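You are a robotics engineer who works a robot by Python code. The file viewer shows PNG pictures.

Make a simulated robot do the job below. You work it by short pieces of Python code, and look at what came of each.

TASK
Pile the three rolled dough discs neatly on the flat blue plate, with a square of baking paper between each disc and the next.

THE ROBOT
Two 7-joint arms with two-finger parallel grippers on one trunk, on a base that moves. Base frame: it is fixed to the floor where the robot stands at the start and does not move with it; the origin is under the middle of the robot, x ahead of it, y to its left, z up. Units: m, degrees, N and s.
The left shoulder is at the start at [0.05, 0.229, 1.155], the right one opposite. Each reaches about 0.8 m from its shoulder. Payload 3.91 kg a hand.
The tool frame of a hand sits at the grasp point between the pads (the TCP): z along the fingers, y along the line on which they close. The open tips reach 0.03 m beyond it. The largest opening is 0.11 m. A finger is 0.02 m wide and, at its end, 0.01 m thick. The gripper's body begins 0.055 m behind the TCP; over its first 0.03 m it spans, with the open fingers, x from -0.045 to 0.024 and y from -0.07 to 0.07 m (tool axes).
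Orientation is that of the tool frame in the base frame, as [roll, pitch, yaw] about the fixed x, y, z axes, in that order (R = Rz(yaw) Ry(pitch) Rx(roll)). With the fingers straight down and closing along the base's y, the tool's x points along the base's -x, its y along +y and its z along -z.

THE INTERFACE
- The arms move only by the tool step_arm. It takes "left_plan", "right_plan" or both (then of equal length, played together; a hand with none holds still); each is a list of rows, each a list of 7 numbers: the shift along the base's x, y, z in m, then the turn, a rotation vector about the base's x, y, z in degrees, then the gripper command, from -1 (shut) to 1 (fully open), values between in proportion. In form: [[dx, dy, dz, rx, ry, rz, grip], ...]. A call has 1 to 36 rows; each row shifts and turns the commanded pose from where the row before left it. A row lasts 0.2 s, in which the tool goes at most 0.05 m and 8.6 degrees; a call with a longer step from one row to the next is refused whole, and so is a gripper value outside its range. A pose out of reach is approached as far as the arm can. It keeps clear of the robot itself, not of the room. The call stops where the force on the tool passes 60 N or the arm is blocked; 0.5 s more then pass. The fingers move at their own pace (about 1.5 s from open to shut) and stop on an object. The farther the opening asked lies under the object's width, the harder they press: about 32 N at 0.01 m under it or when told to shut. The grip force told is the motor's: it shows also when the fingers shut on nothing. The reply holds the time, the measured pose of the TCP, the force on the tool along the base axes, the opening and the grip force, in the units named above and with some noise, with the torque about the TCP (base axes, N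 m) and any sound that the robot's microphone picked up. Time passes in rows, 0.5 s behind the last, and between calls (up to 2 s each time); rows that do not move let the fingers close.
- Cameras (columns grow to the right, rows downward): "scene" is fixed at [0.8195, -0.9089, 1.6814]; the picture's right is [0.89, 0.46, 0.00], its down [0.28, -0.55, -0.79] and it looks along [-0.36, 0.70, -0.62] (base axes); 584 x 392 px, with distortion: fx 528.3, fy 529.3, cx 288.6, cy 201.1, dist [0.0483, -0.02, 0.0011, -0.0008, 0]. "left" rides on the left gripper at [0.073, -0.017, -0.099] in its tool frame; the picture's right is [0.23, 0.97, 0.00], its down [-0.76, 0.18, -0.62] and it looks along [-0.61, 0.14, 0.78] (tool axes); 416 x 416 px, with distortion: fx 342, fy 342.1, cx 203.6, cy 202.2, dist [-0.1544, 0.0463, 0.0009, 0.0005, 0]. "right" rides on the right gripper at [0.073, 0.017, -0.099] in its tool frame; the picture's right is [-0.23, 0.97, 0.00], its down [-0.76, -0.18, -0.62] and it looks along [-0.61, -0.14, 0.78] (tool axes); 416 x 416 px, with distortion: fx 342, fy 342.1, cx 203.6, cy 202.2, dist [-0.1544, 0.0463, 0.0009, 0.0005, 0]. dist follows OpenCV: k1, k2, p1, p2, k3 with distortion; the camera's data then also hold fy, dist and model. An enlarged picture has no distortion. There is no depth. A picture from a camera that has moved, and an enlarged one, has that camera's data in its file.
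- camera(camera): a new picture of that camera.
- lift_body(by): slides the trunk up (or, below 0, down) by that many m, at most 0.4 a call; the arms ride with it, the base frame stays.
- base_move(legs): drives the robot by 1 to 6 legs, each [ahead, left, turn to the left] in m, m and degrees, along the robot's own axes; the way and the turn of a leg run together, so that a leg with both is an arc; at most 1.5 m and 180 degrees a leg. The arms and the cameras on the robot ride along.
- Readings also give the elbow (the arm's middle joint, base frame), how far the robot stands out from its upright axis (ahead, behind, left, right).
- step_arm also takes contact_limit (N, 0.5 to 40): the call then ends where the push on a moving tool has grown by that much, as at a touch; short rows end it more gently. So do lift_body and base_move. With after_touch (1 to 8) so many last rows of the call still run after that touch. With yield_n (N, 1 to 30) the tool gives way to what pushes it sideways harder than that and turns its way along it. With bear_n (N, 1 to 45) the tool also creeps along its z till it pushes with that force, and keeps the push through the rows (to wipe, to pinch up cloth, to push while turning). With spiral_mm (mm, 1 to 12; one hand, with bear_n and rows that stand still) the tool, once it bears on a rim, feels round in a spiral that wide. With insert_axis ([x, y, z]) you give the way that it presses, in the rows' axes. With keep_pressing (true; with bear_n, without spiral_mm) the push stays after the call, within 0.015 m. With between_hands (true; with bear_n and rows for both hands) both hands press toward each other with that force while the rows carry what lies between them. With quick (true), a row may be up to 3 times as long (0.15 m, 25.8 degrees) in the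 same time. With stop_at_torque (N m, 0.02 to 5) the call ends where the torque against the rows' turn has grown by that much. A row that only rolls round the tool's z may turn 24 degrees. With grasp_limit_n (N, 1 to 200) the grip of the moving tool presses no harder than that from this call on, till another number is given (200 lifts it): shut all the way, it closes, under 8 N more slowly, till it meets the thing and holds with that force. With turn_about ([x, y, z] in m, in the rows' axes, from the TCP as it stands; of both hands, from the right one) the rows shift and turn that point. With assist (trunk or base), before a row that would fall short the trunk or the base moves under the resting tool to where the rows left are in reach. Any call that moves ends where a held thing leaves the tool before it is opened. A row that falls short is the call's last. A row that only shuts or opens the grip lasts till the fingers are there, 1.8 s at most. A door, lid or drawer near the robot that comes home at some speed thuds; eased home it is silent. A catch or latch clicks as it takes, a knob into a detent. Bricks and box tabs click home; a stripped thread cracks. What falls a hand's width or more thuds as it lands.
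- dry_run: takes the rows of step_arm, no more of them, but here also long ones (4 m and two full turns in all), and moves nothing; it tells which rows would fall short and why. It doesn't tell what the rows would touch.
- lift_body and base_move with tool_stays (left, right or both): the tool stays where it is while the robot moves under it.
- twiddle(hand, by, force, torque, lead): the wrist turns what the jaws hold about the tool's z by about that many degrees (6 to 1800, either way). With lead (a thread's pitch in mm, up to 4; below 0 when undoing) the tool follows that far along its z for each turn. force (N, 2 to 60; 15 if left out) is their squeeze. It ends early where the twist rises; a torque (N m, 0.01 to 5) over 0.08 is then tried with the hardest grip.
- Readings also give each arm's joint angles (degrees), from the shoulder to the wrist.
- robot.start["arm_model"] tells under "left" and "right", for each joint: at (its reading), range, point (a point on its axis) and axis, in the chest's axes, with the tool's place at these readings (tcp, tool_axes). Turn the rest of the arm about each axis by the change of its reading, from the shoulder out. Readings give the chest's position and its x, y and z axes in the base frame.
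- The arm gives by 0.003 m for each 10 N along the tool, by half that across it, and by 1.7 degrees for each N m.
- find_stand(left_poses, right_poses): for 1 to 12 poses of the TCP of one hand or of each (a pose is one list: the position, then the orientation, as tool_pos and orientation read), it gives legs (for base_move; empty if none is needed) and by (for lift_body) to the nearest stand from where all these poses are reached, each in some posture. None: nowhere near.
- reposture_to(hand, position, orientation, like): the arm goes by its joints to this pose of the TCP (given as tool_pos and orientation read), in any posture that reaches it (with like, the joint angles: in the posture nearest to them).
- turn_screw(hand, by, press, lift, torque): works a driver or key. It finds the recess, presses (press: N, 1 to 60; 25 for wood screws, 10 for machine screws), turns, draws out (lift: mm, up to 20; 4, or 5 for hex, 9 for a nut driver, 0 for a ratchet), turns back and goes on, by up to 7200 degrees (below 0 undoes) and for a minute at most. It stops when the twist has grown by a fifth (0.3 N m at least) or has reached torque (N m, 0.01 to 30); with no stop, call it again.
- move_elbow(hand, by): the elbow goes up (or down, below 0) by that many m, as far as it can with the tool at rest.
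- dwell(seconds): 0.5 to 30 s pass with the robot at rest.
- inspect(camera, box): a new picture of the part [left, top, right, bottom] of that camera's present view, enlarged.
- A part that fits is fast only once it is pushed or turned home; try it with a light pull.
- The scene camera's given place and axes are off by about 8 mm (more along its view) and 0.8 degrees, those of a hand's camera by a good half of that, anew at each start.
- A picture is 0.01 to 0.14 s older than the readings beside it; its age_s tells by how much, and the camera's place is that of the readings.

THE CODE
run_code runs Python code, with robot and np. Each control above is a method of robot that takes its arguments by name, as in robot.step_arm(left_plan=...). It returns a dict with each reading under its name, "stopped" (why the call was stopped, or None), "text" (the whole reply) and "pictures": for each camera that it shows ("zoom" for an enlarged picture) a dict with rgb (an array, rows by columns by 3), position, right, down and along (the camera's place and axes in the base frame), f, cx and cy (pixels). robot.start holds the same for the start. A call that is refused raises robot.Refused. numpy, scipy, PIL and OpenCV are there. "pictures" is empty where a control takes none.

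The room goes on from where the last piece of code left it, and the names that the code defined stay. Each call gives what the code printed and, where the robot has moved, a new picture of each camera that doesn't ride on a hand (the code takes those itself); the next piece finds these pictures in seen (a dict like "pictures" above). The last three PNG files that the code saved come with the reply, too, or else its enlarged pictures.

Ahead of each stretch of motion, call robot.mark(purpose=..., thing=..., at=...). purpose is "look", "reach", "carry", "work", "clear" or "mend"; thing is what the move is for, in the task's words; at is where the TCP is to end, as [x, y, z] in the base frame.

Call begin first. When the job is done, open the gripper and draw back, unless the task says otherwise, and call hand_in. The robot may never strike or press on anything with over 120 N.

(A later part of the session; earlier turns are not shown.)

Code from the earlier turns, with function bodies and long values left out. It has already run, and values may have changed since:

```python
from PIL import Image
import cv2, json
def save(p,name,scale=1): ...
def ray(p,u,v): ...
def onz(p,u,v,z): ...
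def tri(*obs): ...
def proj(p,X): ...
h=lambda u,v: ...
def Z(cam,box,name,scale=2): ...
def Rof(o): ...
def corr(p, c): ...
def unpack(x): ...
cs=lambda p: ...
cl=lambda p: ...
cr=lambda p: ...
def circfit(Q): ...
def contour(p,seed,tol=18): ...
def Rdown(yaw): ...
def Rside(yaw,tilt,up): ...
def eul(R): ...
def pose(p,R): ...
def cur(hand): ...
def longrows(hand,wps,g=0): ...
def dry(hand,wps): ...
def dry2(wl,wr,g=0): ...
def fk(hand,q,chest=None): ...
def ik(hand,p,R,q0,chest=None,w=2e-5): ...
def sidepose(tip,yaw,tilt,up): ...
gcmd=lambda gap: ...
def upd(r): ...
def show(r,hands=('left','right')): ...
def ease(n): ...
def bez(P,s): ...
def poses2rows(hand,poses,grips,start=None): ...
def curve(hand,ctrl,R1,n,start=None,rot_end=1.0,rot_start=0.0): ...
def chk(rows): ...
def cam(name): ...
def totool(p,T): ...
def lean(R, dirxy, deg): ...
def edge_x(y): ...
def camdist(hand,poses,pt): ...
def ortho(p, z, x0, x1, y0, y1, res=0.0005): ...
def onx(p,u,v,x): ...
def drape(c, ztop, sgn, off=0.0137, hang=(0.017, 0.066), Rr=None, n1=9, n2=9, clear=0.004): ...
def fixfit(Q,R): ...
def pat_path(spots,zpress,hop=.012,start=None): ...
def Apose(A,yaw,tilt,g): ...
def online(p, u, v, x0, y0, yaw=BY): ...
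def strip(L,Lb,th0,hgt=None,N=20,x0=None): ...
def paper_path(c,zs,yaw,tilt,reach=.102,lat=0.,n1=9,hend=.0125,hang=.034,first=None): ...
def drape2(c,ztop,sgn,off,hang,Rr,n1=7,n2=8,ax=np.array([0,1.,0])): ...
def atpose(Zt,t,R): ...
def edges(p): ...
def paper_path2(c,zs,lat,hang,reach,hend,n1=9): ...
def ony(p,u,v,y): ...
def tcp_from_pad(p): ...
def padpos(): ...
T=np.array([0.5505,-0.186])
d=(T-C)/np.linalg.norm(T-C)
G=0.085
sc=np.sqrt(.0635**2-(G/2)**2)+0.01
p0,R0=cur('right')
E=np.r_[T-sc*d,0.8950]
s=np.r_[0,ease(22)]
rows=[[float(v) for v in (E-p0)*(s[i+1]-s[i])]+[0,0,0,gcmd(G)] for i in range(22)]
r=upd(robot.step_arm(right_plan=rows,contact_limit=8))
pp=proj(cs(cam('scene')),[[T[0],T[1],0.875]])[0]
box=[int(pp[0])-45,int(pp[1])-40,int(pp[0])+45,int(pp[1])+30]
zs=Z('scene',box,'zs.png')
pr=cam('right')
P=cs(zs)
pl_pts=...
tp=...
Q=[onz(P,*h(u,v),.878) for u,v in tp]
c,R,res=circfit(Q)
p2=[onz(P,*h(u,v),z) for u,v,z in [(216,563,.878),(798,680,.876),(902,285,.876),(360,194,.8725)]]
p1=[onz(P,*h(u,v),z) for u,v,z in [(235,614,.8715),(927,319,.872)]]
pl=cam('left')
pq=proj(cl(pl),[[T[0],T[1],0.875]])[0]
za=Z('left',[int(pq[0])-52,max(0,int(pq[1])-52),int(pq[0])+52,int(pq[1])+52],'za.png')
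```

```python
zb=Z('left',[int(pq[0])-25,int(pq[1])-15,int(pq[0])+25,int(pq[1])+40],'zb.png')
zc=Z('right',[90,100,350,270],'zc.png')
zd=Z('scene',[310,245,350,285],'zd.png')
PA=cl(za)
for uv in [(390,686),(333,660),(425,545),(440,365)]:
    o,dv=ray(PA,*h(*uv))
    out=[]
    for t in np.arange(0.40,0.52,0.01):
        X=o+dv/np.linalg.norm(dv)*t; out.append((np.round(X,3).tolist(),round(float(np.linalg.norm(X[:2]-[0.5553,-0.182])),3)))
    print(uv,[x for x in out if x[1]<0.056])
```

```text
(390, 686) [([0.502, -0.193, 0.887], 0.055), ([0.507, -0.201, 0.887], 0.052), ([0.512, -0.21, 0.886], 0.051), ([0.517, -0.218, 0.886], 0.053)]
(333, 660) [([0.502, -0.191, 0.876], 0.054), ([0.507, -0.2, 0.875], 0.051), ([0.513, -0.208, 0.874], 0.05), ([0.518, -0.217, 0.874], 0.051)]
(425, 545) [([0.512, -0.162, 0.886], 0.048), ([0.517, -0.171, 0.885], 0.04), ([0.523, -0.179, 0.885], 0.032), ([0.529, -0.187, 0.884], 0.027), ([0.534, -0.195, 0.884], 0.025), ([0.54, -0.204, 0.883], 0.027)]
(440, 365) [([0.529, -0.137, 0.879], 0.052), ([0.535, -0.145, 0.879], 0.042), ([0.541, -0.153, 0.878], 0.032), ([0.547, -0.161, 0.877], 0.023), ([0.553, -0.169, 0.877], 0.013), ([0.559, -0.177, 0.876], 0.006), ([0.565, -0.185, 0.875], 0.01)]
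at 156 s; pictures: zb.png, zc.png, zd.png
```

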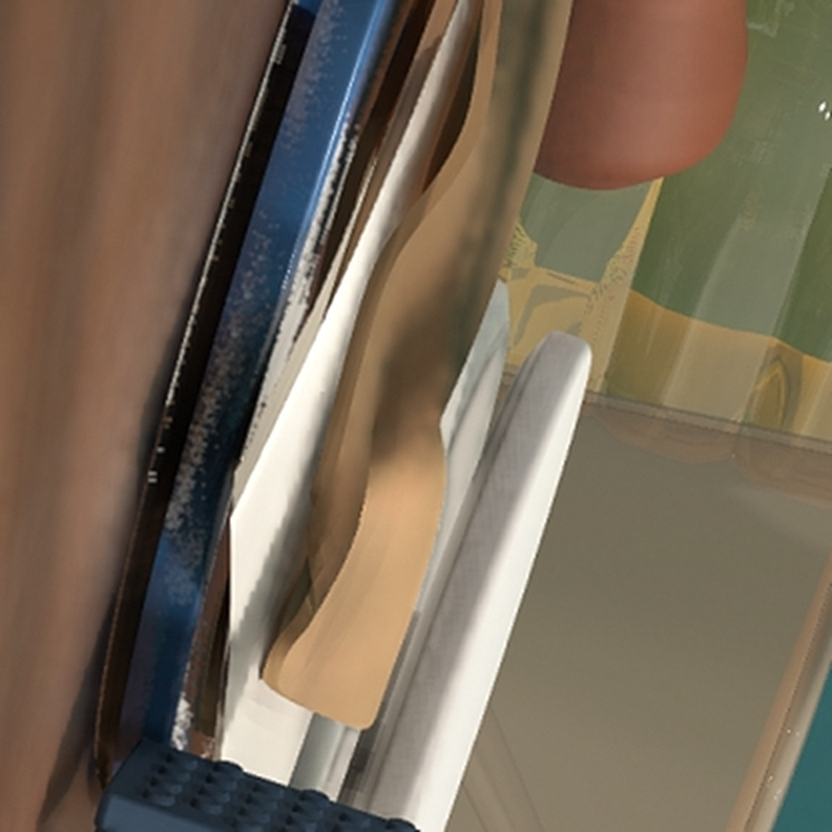

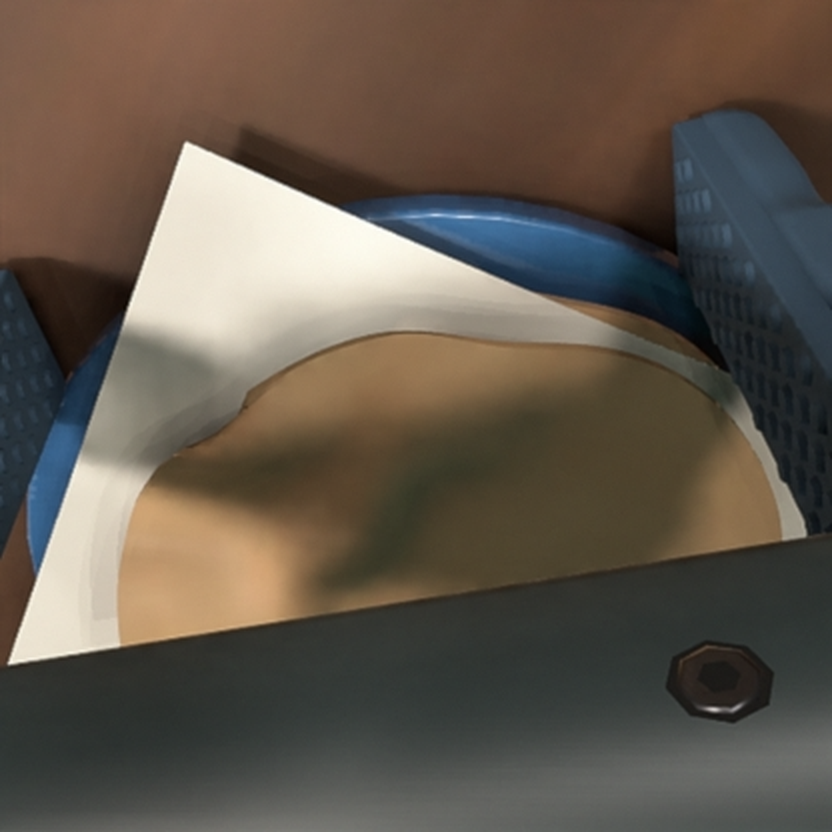

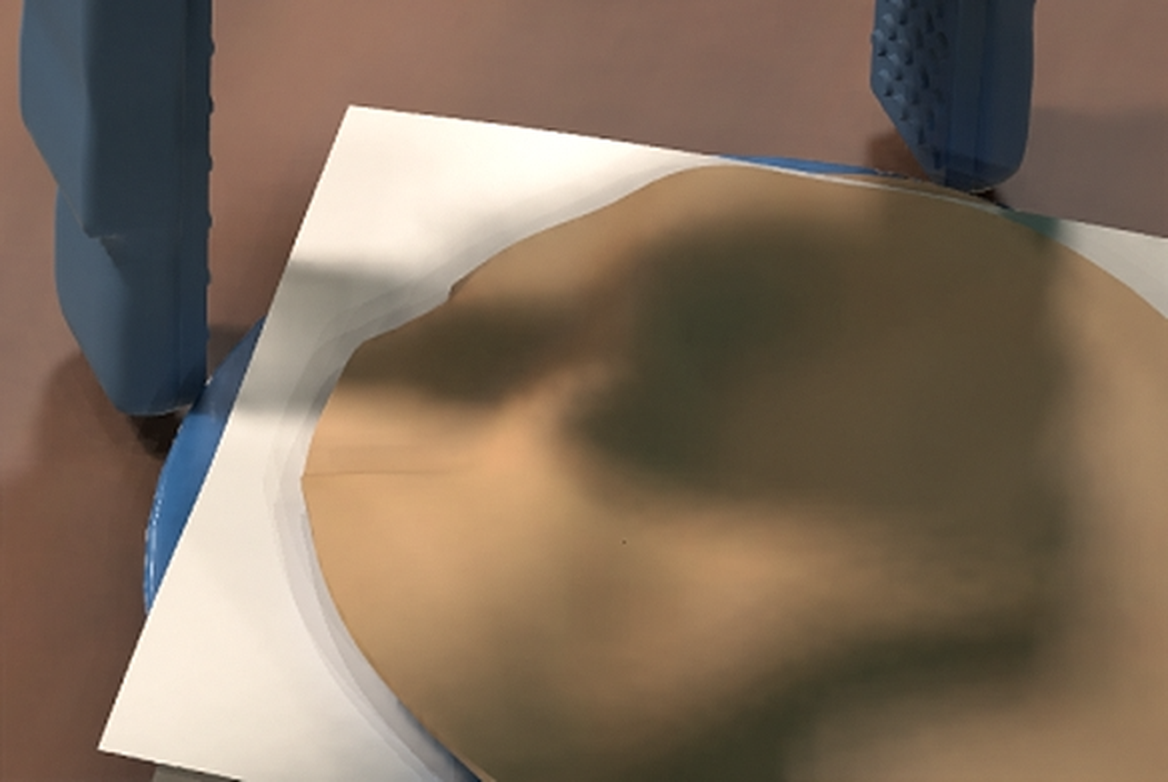

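```python
PD=cs(zd); PB=cl(zb); PC=cr(zc)
print('crest at rim',tri((PD,*h(303,477)),(PB,*h(372,726))))
for z in(.883,.886):
    print(z,[np.round(onz(PD,*h(u,v),z),4)[:2].tolist() for u,v in [(303,477),(400,472),(480,468),(540,430),(580,370),(600,300),(640,230),(690,168)]])
for uv in [(372,726),(415,610),(437,540),(443,480),(440,425),(470,330),(510,240),(540,130)]:
    o,dv=ray(PB,*h(*uv)); dv=dv/np.linalg.norm(dv)
    print(uv,[np.round(o+dv*t,4).tolist() for t in (0.445,0.465,0.485)])
# overlay of a grid on the scene zoom
im=Image.fromarray(zd['rgb']).resize((zd['rgb'].shape[1]*2,zd['rgb'].shape[0]*2),Image.LANCZOS); a=np.array(im)
for x in np.arange(0.50,0.561,0.01):
    for y in np.arange(-0.22,-0.139,0.01):
        u,v=proj(PD,[[x,y,0.883]])[0]*2+.5; cv2.circle(a,(int(u),int(v)),3,(255,0,0),-1)
        if abs(x-.5)<1e-6 or abs(y+.22)<1e-6: cv2.putText(a,'%.2f,%.2f'%(x,y),(int(u)-40,int(v)+18),0,.45,(0,0,255),1)
Image.fromarray(a).save('g.png')
```

```text
crest at rim (array([ 0.5091, -0.2058,  0.8858]), [0.0004, 0.0004])
0.883 [[0.5078, -0.2036], [0.5166, -0.1985], [0.5238, -0.1943], [0.5273, -0.1865], [0.5276, -0.1766], [0.5254, -0.1661], [0.5251, -0.1545], [0.5262, -0.1434]]
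0.886 [[0.5089, -0.2062], [0.5177, -0.2012], [0.5249, -0.1971], [0.5284, -0.1893], [0.5287, -0.1794], [0.5265, -0.1689], [0.5262, -0.1574], [0.5273, -0.1463]]
(372, 726) [[0.4836, -0.1626, 0.8883], [0.4938, -0.1797, 0.8873], [0.5041, -0.1968, 0.8863]]
(415, 610) [[0.4925, -0.1571, 0.8885], [0.5032, -0.174, 0.8876], [0.5139, -0.1908, 0.8866]]
(437, 540) [[0.4977, -0.1537, 0.8884], [0.5086, -0.1705, 0.8874], [0.5196, -0.1872, 0.8865]]
(443, 480) [[0.5018, -0.151, 0.8872], [0.5129, -0.1676, 0.8862], [0.524, -0.1842, 0.8852]]
(440, 425) [[0.5052, -0.1485, 0.8855], [0.5165, -0.165, 0.8844], [0.5278, -0.1815, 0.8833]]
(470, 330) [[0.512, -0.1438, 0.8853], [0.5236, -0.1601, 0.8842], [0.5351, -0.1764, 0.8831]]
(510, 240) [[0.5185, -0.1392, 0.8861], [0.5303, -0.1552, 0.885], [0.5422, -0.1713, 0.884]]
(540, 130) [[0.5258, -0.1336, 0.8856], [0.538, -0.1494, 0.8845], [0.5502, -0.1653, 0.8834]]
at 156 s; pictures: g.png
```

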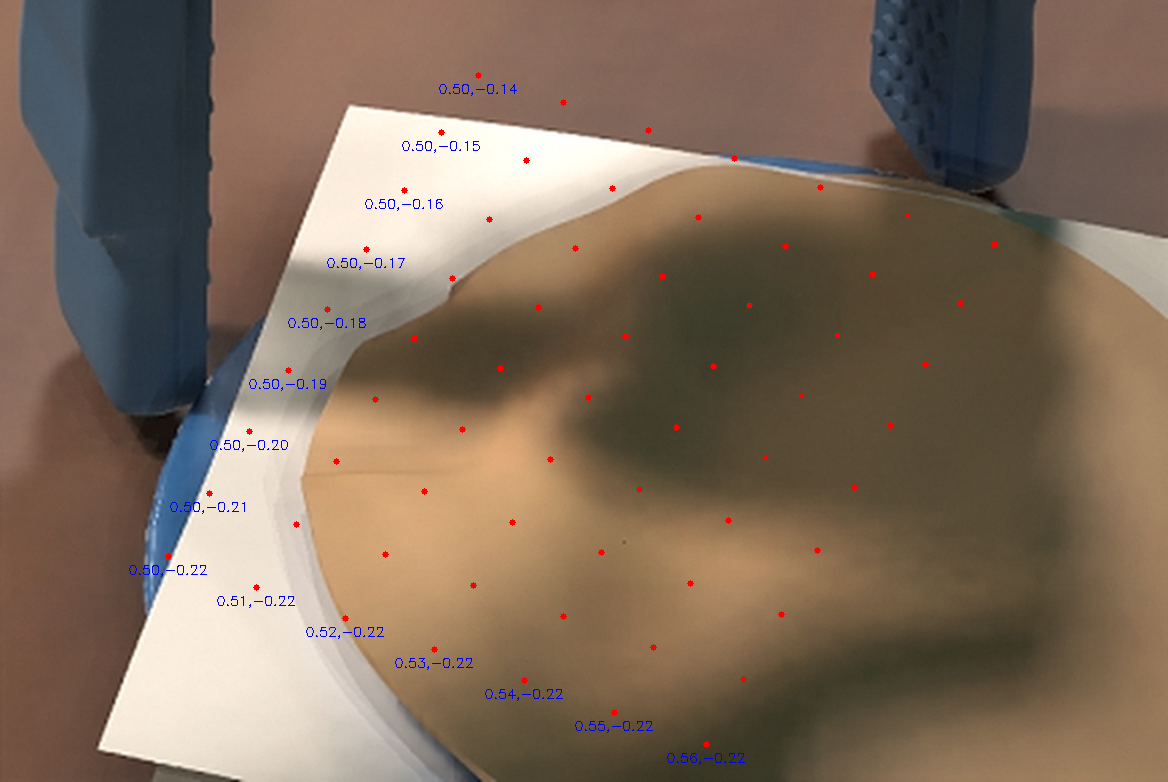

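```python
p0,R0=cur('right'); d3=np.r_[d,0]
Hv=np.array([0.5195,-0.1975,0.9195]); RP=Rdown(-50); g8=gcmd(0.008)
ps_=[(p0-0.003*d3+[0,0,0.002],R0),(p0-0.005*d3+[0,0,0.011],R0),(p0-0.005*d3+[0,0,0.022],R0)]
ps_+=curve('right',[ps_[-1][0]+[0,0,0.022],Hv+[0,0.004,0.022],Hv],RP,8,start=ps_[-1])
gr=[gcmd(G)]*3+[g8]*8
rows=poses2rows('right',ps_,gr); print(chk(rows)); print(np.round([p for p,_ in ps_],3)); print(robot.dry_run(right_plan=rows)['text'])
robot.mark(purpose='reach',thing='top dough disc',at=[float(v) for v in Hv])
r=upd(robot.step_arm(right_plan=rows)); show(r,['right'])
zd=Z('scene',[305,240,365,290],'zd.png')
zb=Z('left',[int(pq[0])-40,int(pq[1])-35,int(pq[0])+40,int(pq[1])+45],'zb.png')
zc=Z('right',[90,40,330,280],'zc.png')
```

```text
(0.0124, 1.01)
[[ 0.51  -0.145  0.899]
 [ 0.509 -0.144  0.908]
 [ 0.509 -0.144  0.919]
 [ 0.509 -0.145  0.924]
 [ 0.51  -0.149  0.93 ]
 [ 0.512 -0.157  0.934]
 [ 0.514 -0.169  0.936]
 [ 0.517 -0.181  0.934]
 [ 0.518 -0.19   0.93 ]
 [ 0.519 -0.196  0.924]
 [ 0.52  -0.198  0.92 ]]
every row is in reach
t 159.1 stopped: None
right pos [0.5176, -0.1977, 0.9209] ori [-180.0, 0.0, 130.4] F [0.5, 1.5, 0.6] M [0.01, 0.05, 0.03] gap 0.046 gf 0.0 q [86.3, 21.0, -92.2, 72.5, -92.3, 85.7, -78.7]
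at 160 s; pictures: scene, zd.png, zb.png, zc.png
```

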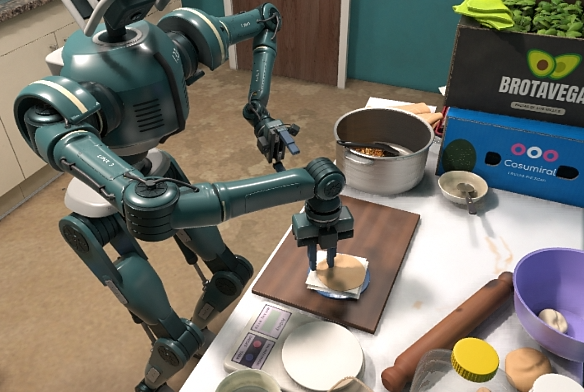

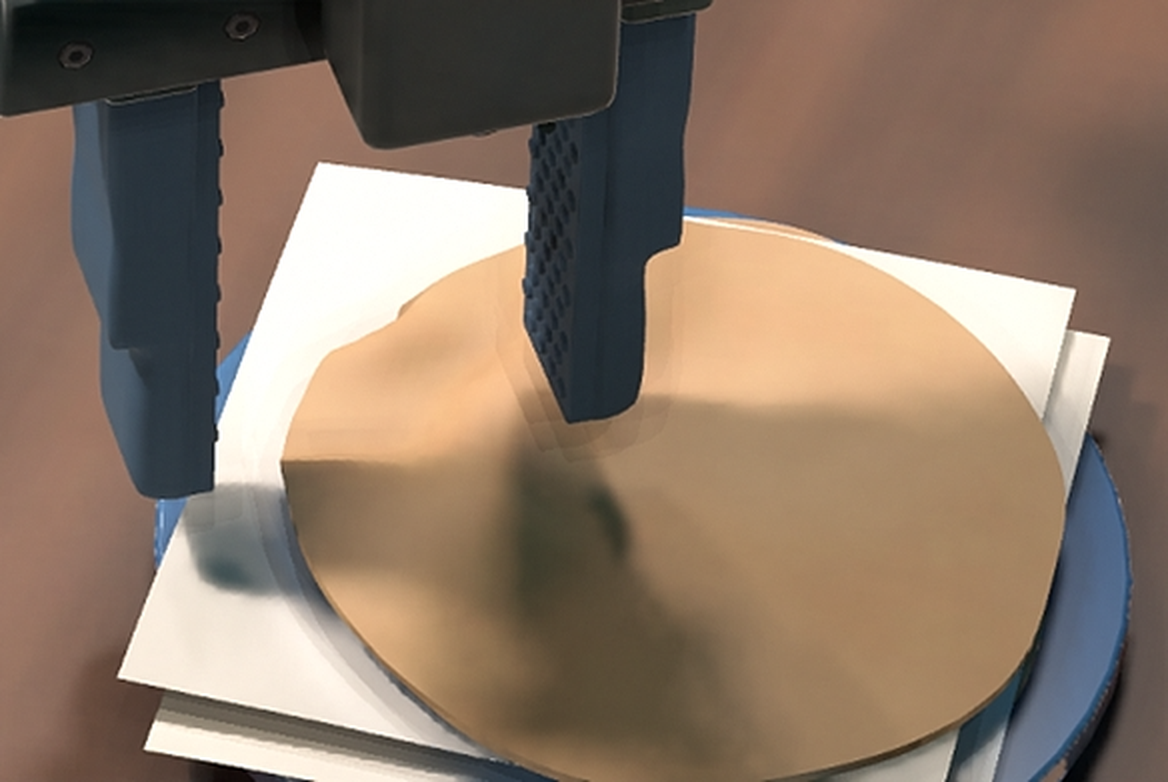

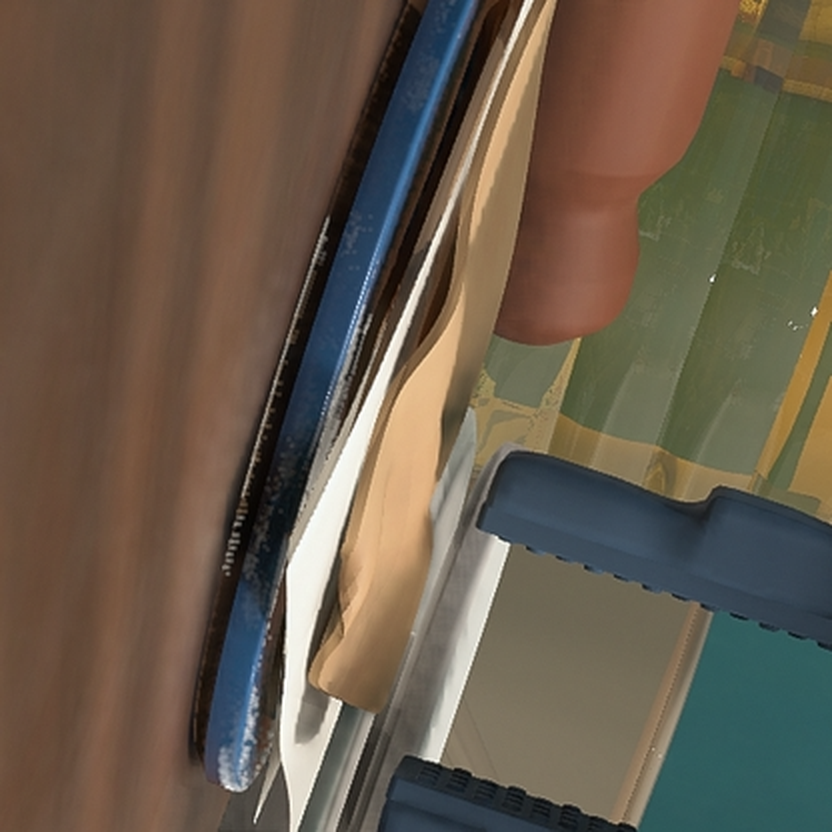

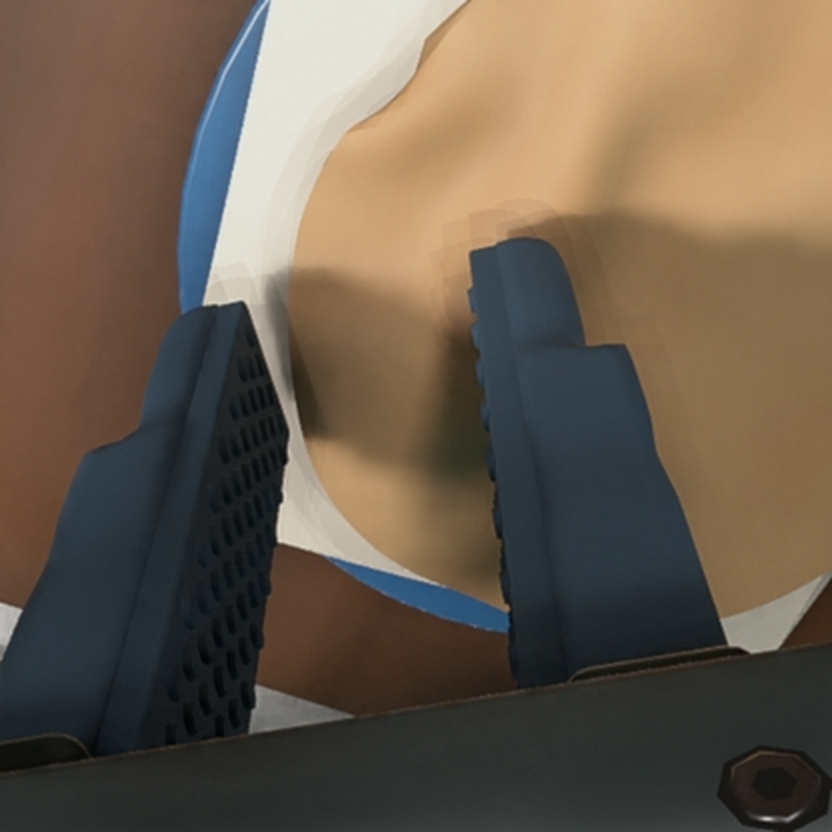

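```python
robot.mark(purpose='work',thing='top dough disc',at=[0.522,-0.2005,0.9075])
r=upd(robot.step_arm(right_plan=[[0,0,0,0,0,0,g8]],grasp_limit_n=200)); show(r,['right'])
assert abs(r['right_finger_gap']-0.008)<0.003
rows=[[0.001,0,-0.003,0,0,0,g8],[0.001,-0.0003,-0.0025,0,0,0,g8],[0.0008,-0.001,-0.002,0,0,0,g8],[0.0007,-0.001,-0.002,0,0,0,g8]]
r=upd(robot.step_arm(right_plan=rows,contact_limit=5)); show(r,['right'])
zd=Z('scene',[305,240,365,290],'zd.png')
zb=Z('left',[int(pq[0])-40,int(pq[1])-35,int(pq[0])+40,int(pq[1])+45],'zb.png')
zc=Z('right',[90,40,330,280],'zc.png')
```

```text
t 160.4 stopped: None
right pos [0.5174, -0.1975, 0.9209] ori [-180.0, 0.0, 130.4] F [0.1, 0.1, -0.7] M [0.01, -0.02, 0.03] gap 0.0081 gf 0.1 q [86.3, 21.1, -92.2, 72.6, -92.3, 85.7, -78.6]
t 161.7 stopped: None
right pos [0.5226, -0.1995, 0.9103] ori [-180.0, 0.0, 130.4] F [-0.7, 0.1, 0.3] M [0.01, 0.02, -0.01] gap 0.0081 gf 0.2 q [85.3, 20.6, -92.6, 71.0, -92.8, 84.7, -79.7]
at 162 s; pictures: scene, zd.png, zb.png, zc.png
```

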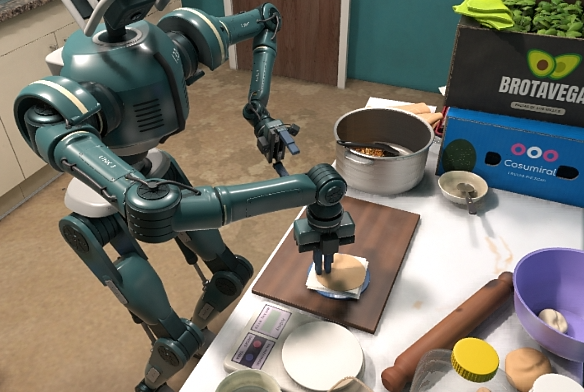

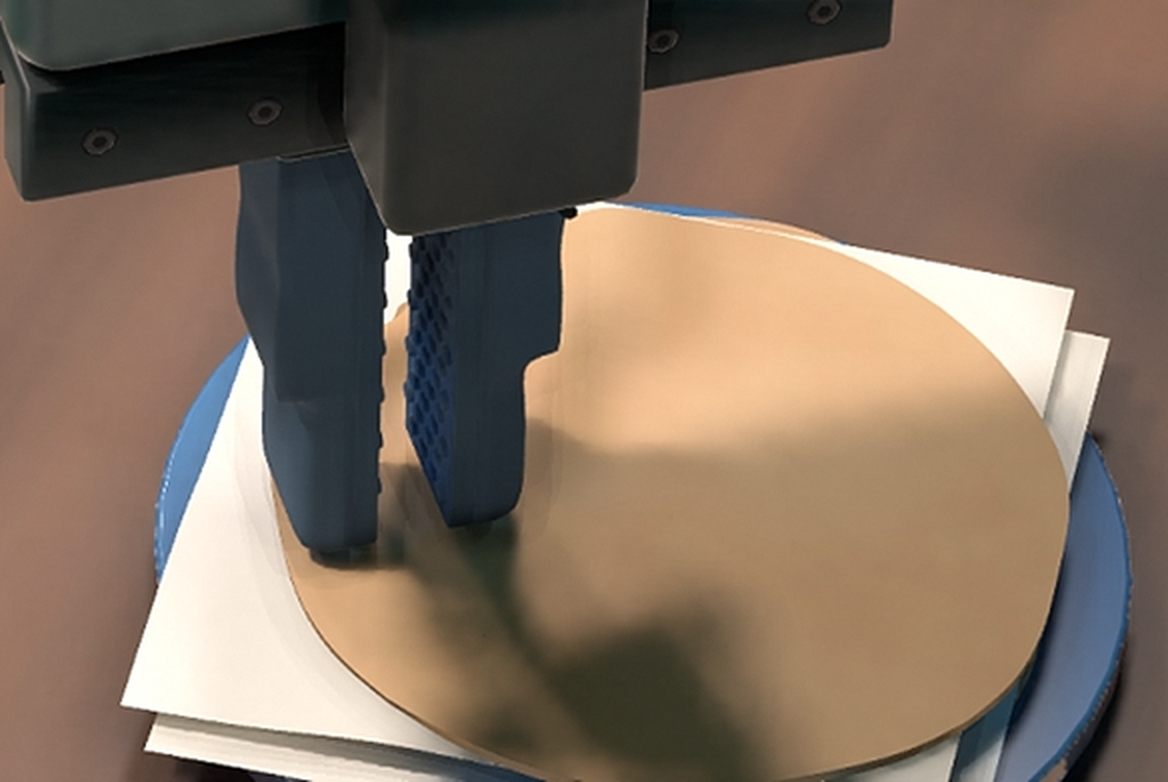

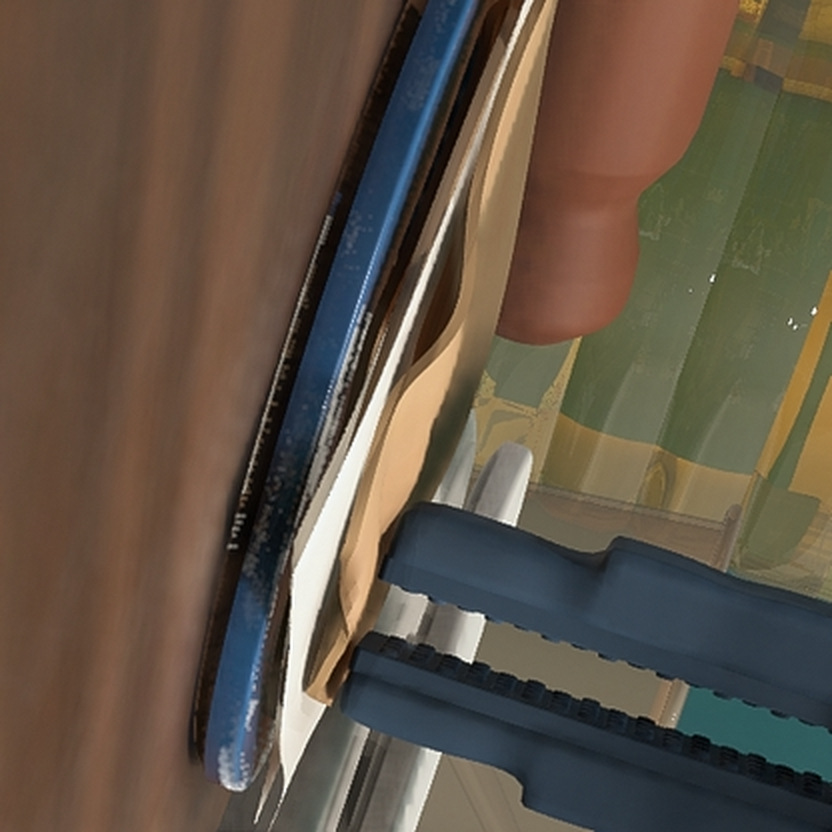

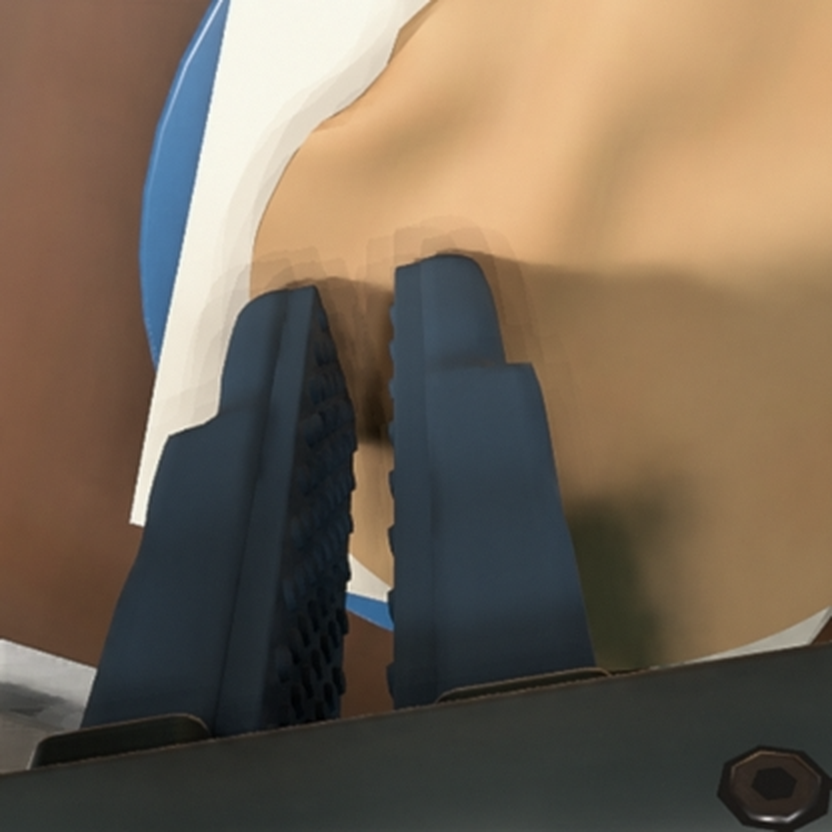

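```python
r=upd(robot.step_arm(right_plan=[[0,0,0,0,0,0,g8]]*10,bear_n=9)); show(r,['right']); print(r['text'][:400])
zd=Z('scene',[305,240,365,290],'zd.png')
zb=Z('left',[int(pq[0])-40,int(pq[1])-35,int(pq[0])+40,int(pq[1])+45],'zb.png')
zc=Z('right',[90,0,330,240],'zc.png')
```

```text
t 163.9 stopped: None
right pos [0.5219, -0.1993, 0.9045] ori [179.8, 0.2, 130.3] F [0.4, -1.5, 8.7] M [0.01, 0.0, 0.03] gap 0.0081 gf 0.4 q [84.8, 20.6, -92.7, 70.9, -93.3, 84.0, -79.7]
time_s: 163.9
left_tool_pos: [0.2908, 0.1004, 0.8987]
left_orientation: [104.8, 0.1, 55.1]
left_ft_force: [-0.3, -0.8, 0.1]
left_mean force: [-0.16, 0.0, 0.09]
left_moment: [0.0, 0.01, 0.05]
left_finger_gap: 0.1099
left_finger_force: 0.0
left_joint angles: [35.4, 85.0, -95.4, 139.1, -72.4, -36.1, 32.3]
left_elbow: [0.0451, 0.4389, 1.1147]
right_tool_pos: [0.5219, -0.1993, 0.9045]
right_orientation
at 164 s; pictures: scene, zd.png, zb.png, zc.png
```

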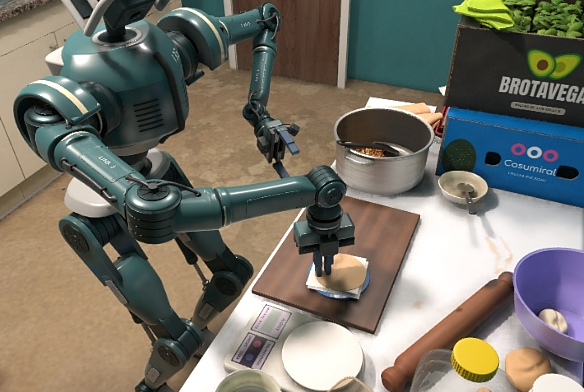

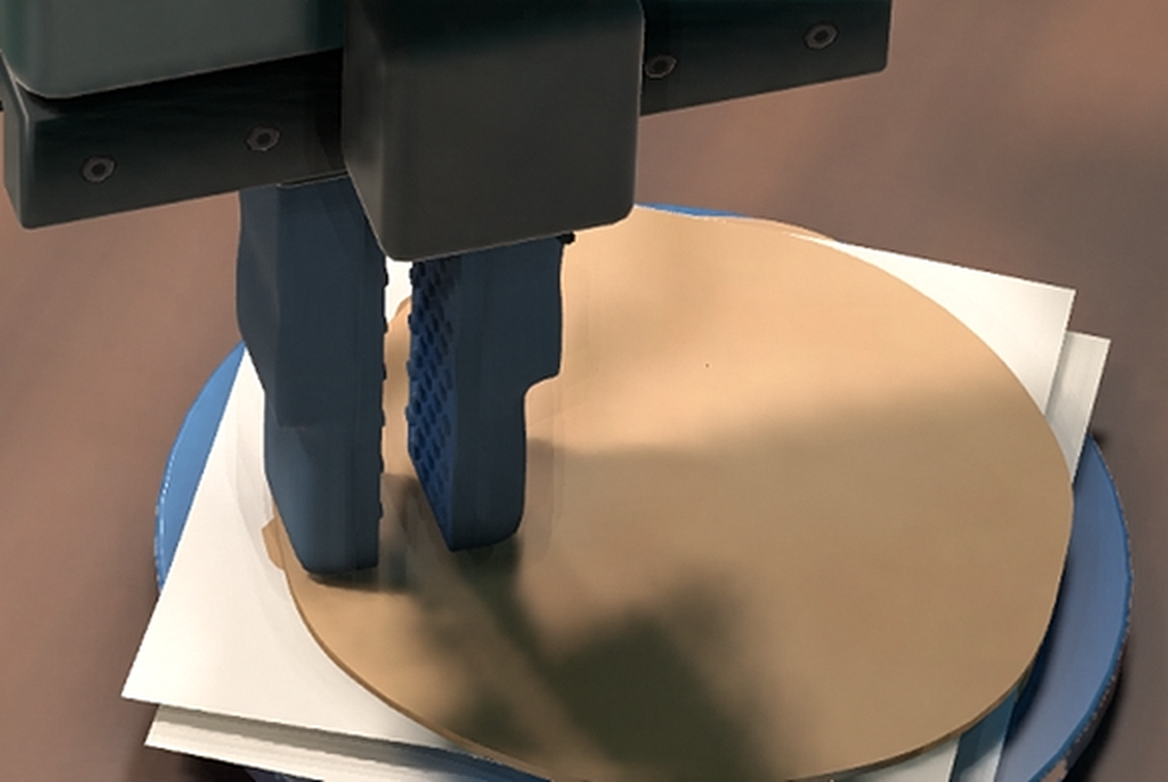

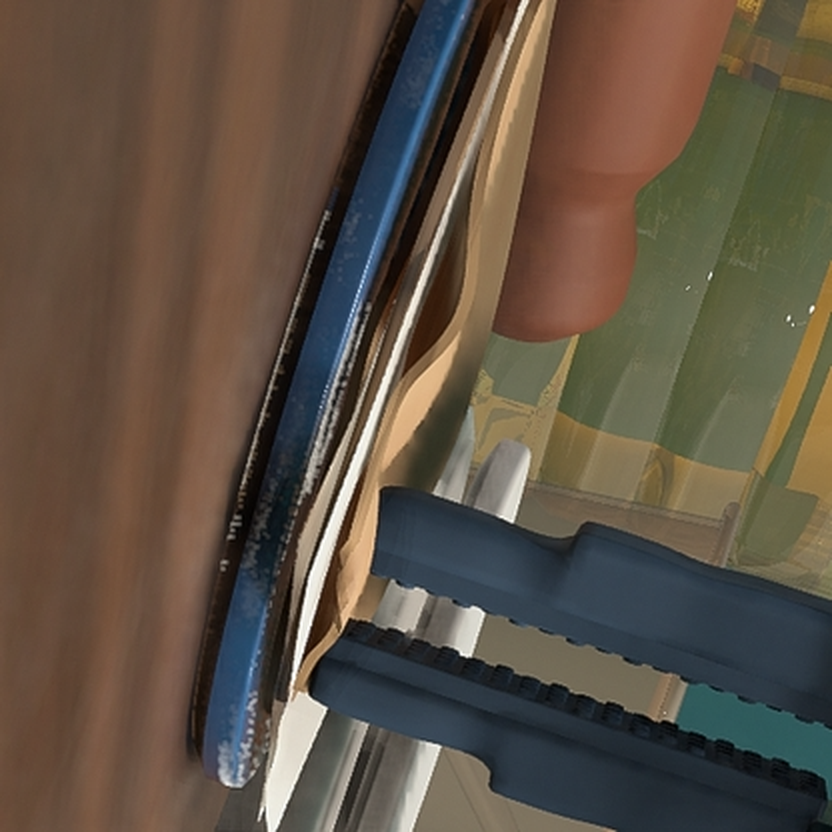

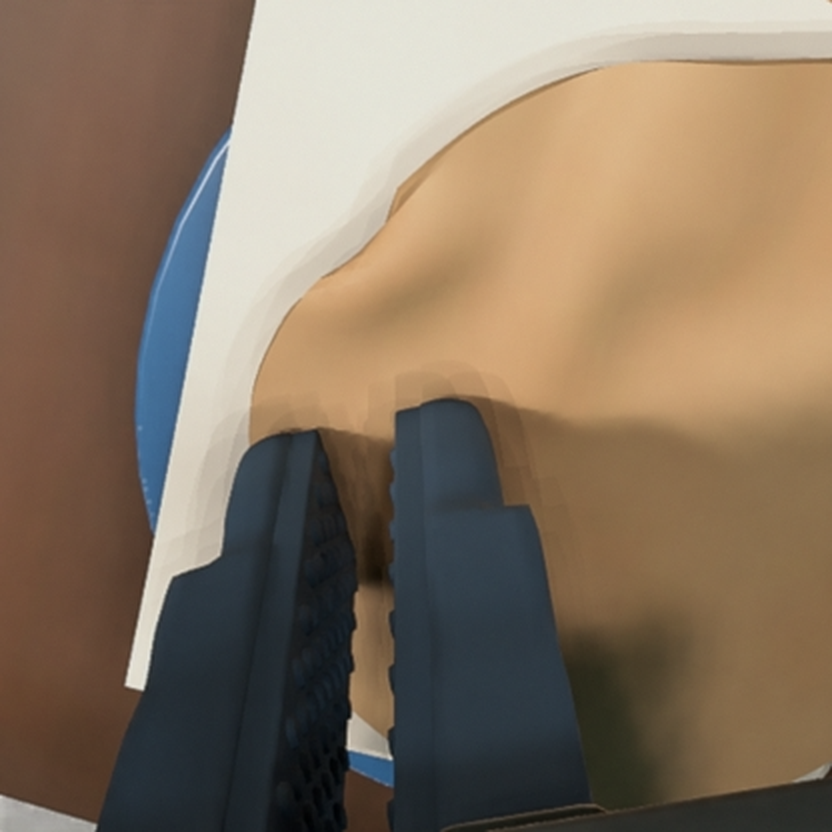

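```python
p0,R0=cur('right')
robot.mark(purpose='clear',thing='top dough disc',at=[float(p0[0]),float(p0[1]),float(p0[2]+0.024)])
r=upd(robot.step_arm(right_plan=[[0,0,0.003,0,0,0,g8],[0,0,0.005,0,0,0,g8],[0,0,0.008,0,0,0,g8],[0,0,0.009,0,0,0,g8]])); show(r,['right'])
zd=Z('scene',[305,240,365,290],'zd.png')
zb=Z('left',[int(pq[0])-40,int(pq[1])-35,int(pq[0])+40,int(pq[1])+45],'zb.png')
zc=Z('right',[90,0,330,240],'zc.png')
```

```text
t 165.1 stopped: None
right pos [0.523, -0.1994, 0.9242] ori [-179.9, 0.0, 130.3] F [-0.9, -0.7, -0.5] M [0.0, -0.06, -0.01] gap 0.0081 gf 0.0 q [86.5, 21.0, -91.9, 71.7, -92.1, 86.1, -79.5]
at 165 s; pictures: scene, zd.png, zb.png, zc.png
```

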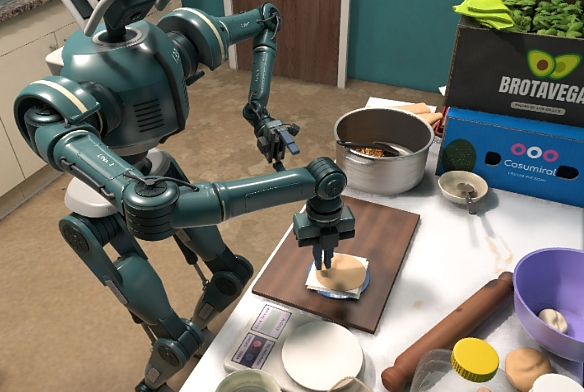

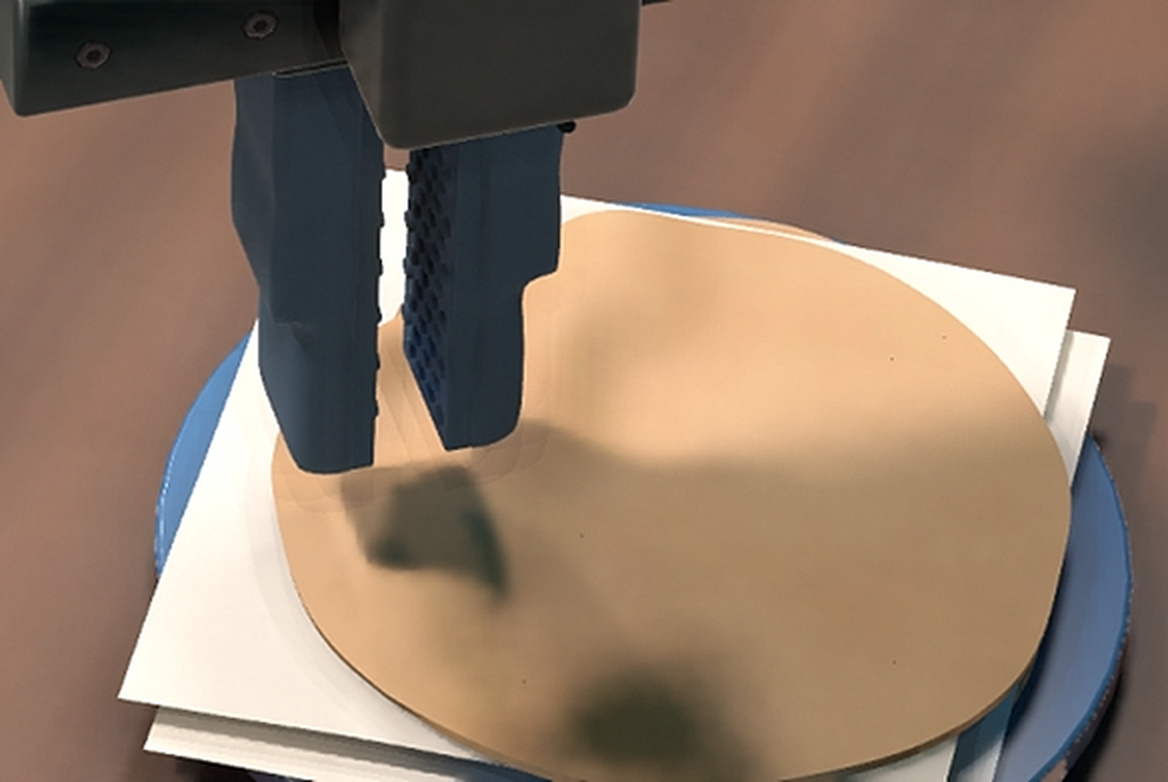

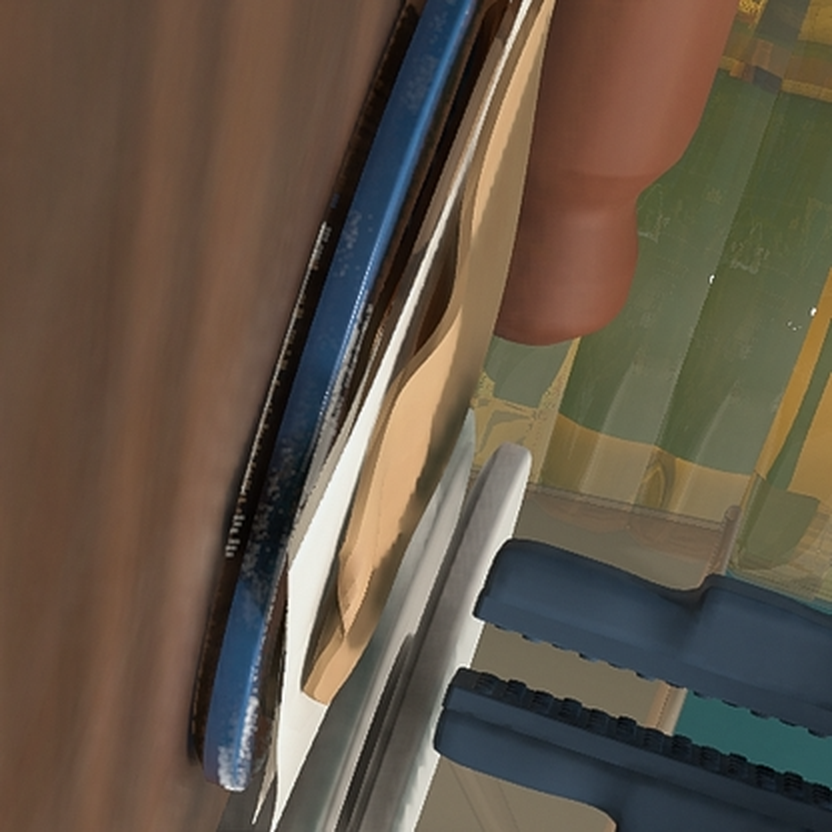

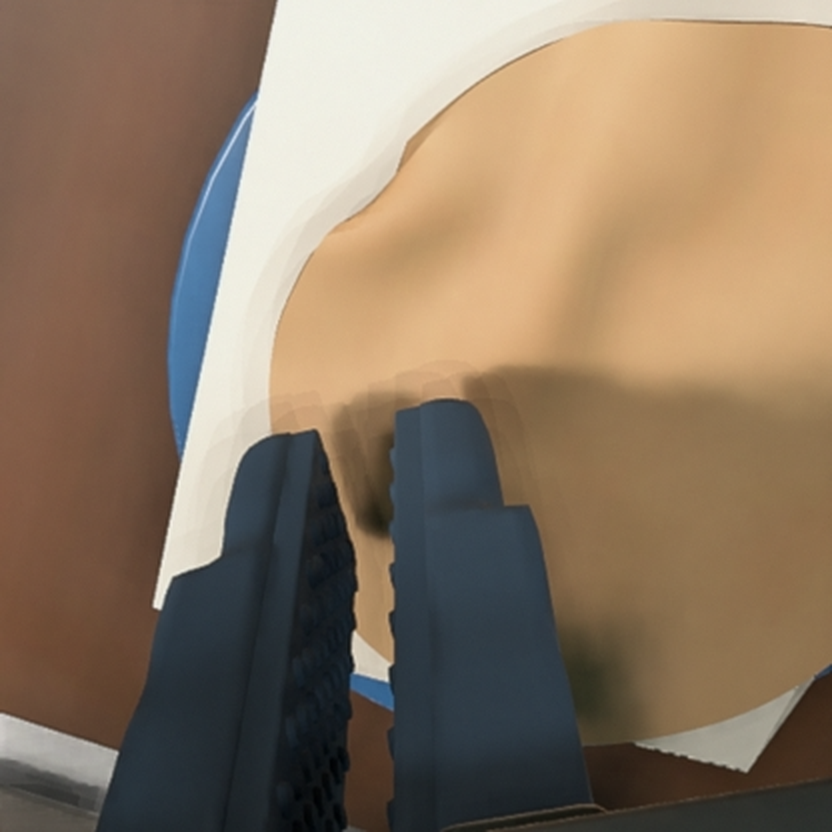

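```python
PD=cs(zd); PB=cl(zb); PC=cr(zc)
rimS=[(560,222),(590,213),(620,211),(660,215),(700,223),(750,231)]
rimR=[(410,140),(460,92),(520,52),(580,28),(630,20),(700,19),(780,22)]
for uv in [(385,420),(405,378),(430,350),(450,315),(462,270),(468,220),(480,150)]:
    best=None
    for i in range(len(rimR)-1):
        for t in np.linspace(0,1,11):
            q=np.array(rimR[i])*(1-t)+np.array(rimR[i+1])*t
            X,e_=tri((PB,*h(*uv)),(PC,*h(*q)))
            if best is None or e_[0]<best[1]: best=(X,e_[0],q)
    print(uv,np.round(best[0],4),best[1],best[2])
print('ridge',[np.round(onz(PC,*h(u,v),.881),4)[:2].tolist() for u,v in [(600,30),(570,110),(545,190),(510,270),(470,340)]])
print('hump2',[np.round(onz(PC,*h(u,v),.880),4)[:2].tolist() for u,v in [(340,220),(400,175)]])
for uv in [(328,702),(365,635),(410,535),(440,460),(475,400)]:
    o,dv=ray(PB,*h(*uv)); dv=dv/np.linalg.norm(dv)
    print(uv,[np.round(o+dv*t,4).tolist() for t in (0.46,0.48,0.50)])
```

```text
(385, 420) [ 0.5165 -0.1498  0.8763] 0.0001 [532.   47.2]
(405, 378) [ 0.5203 -0.1456  0.8771] 0.0 [580.  28.]
(430, 350) [ 0.5235 -0.143   0.8791] 0.0 [620.   21.6]
(450, 315) [ 0.5276 -0.1405  0.8801] 0.0 [665.   19.5]
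(462, 270) [ 0.5326 -0.1379  0.8797] 0.0 [716.   19.6]
(468, 220) [ 0.538  -0.1355  0.8783] 0.0002 [764.   21.4]
(480, 150) [ 0.5428 -0.1329  0.8761] 0.0032 [780.  22.]
ridge [[0.5216, -0.1446], [0.523, -0.1527], [0.525, -0.1612], [0.5262, -0.1711], [0.5262, -0.181]]
hump2 [[0.505, -0.1758], [0.5091, -0.1679]]
(328, 702) [[0.4902, -0.1756, 0.8804], [0.5004, -0.1928, 0.8791], [0.5107, -0.2099, 0.8778]]
(365, 635) [[0.4986, -0.1707, 0.8822], [0.5092, -0.1876, 0.881], [0.5198, -0.2045, 0.8798]]
(410, 535) [[0.5103, -0.1631, 0.8836], [0.5214, -0.1797, 0.8825], [0.5325, -0.1963, 0.8814]]
(440, 460) [[0.5187, -0.1574, 0.8842], [0.5301, -0.1738, 0.8831], [0.5416, -0.1901, 0.882]]
(475, 400) [[0.5256, -0.1526, 0.8861], [0.5374, -0.1687, 0.885], [0.5491, -0.1849, 0.884]]
at 165 s; pictures: none, as the robot has not moved
```

```python
p0,R0=cur('right'); Hv=np.array([0.5275,-0.157,0.9105]); g12=gcmd(.012)
ps_=curve('right',[p0+[0.002,0.025,0.002],Hv+[0,0,0.016],Hv],Rdown(-15),8,rot_end=0.8)
rows=poses2rows('right',ps_,[g12]*8); print(chk(rows)); print(np.round([p for p,_ in ps_],3)); print(robot.dry_run(right_plan=rows)['text'])
robot.mark(purpose='reach',thing='top dough disc',at=[float(v) for v in Hv])
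r=upd(robot.step_arm(right_plan=rows)); show(r,['right'])
assert r['stopped'] is None and abs(r['right_finger_gap']-.012)<.003
robot.mark(purpose='work',thing='top dough disc',at=[0.5275,-0.157,0.9055])
r=upd(robot.step_arm(right_plan=[[0,0,0,0,0,0,g12]]*9,bear_n=7)); show(r,['right'])
zd=Z('scene',[305,240,365,290],'zd.png')
zb=Z('left',[int(pq[0])-40,int(pq[1])-35,int(pq[0])+40,int(pq[1])+45],'zb.png')
```

```text
(0.0087, 6.86)
[[ 0.523 -0.193  0.925]
 [ 0.524 -0.186  0.925]
 [ 0.525 -0.177  0.925]
 [ 0.526 -0.169  0.924]
 [ 0.527 -0.163  0.922]
 [ 0.527 -0.159  0.918]
 [ 0.527 -0.157  0.914]
 [ 0.528 -0.157  0.91 ]]
every row is in reach
t 167.2 stopped: None
right pos [0.5275, -0.1583, 0.9115] ori [-179.7, -0.1, 164.8] F [0.7, 0.4, 0.0] M [-0.01, -0.03, -0.02] gap 0.012 gf 0.0 q [85.4, 13.4, -92.5, 64.8, -92.5, 85.1, -113.3]
t 169.1 stopped: None
right pos [0.5274, -0.1571, 0.9045] ori [-179.9, 0.1, 164.9] F [-0.7, -0.9, 7.7] M [-0.03, -0.01, 0.01] gap 0.0121 gf 0.3 q [84.8, 13.1, -92.8, 64.2, -92.9, 84.3, -113.5]
at 169 s; pictures: scene, zd.png, zb.png
```

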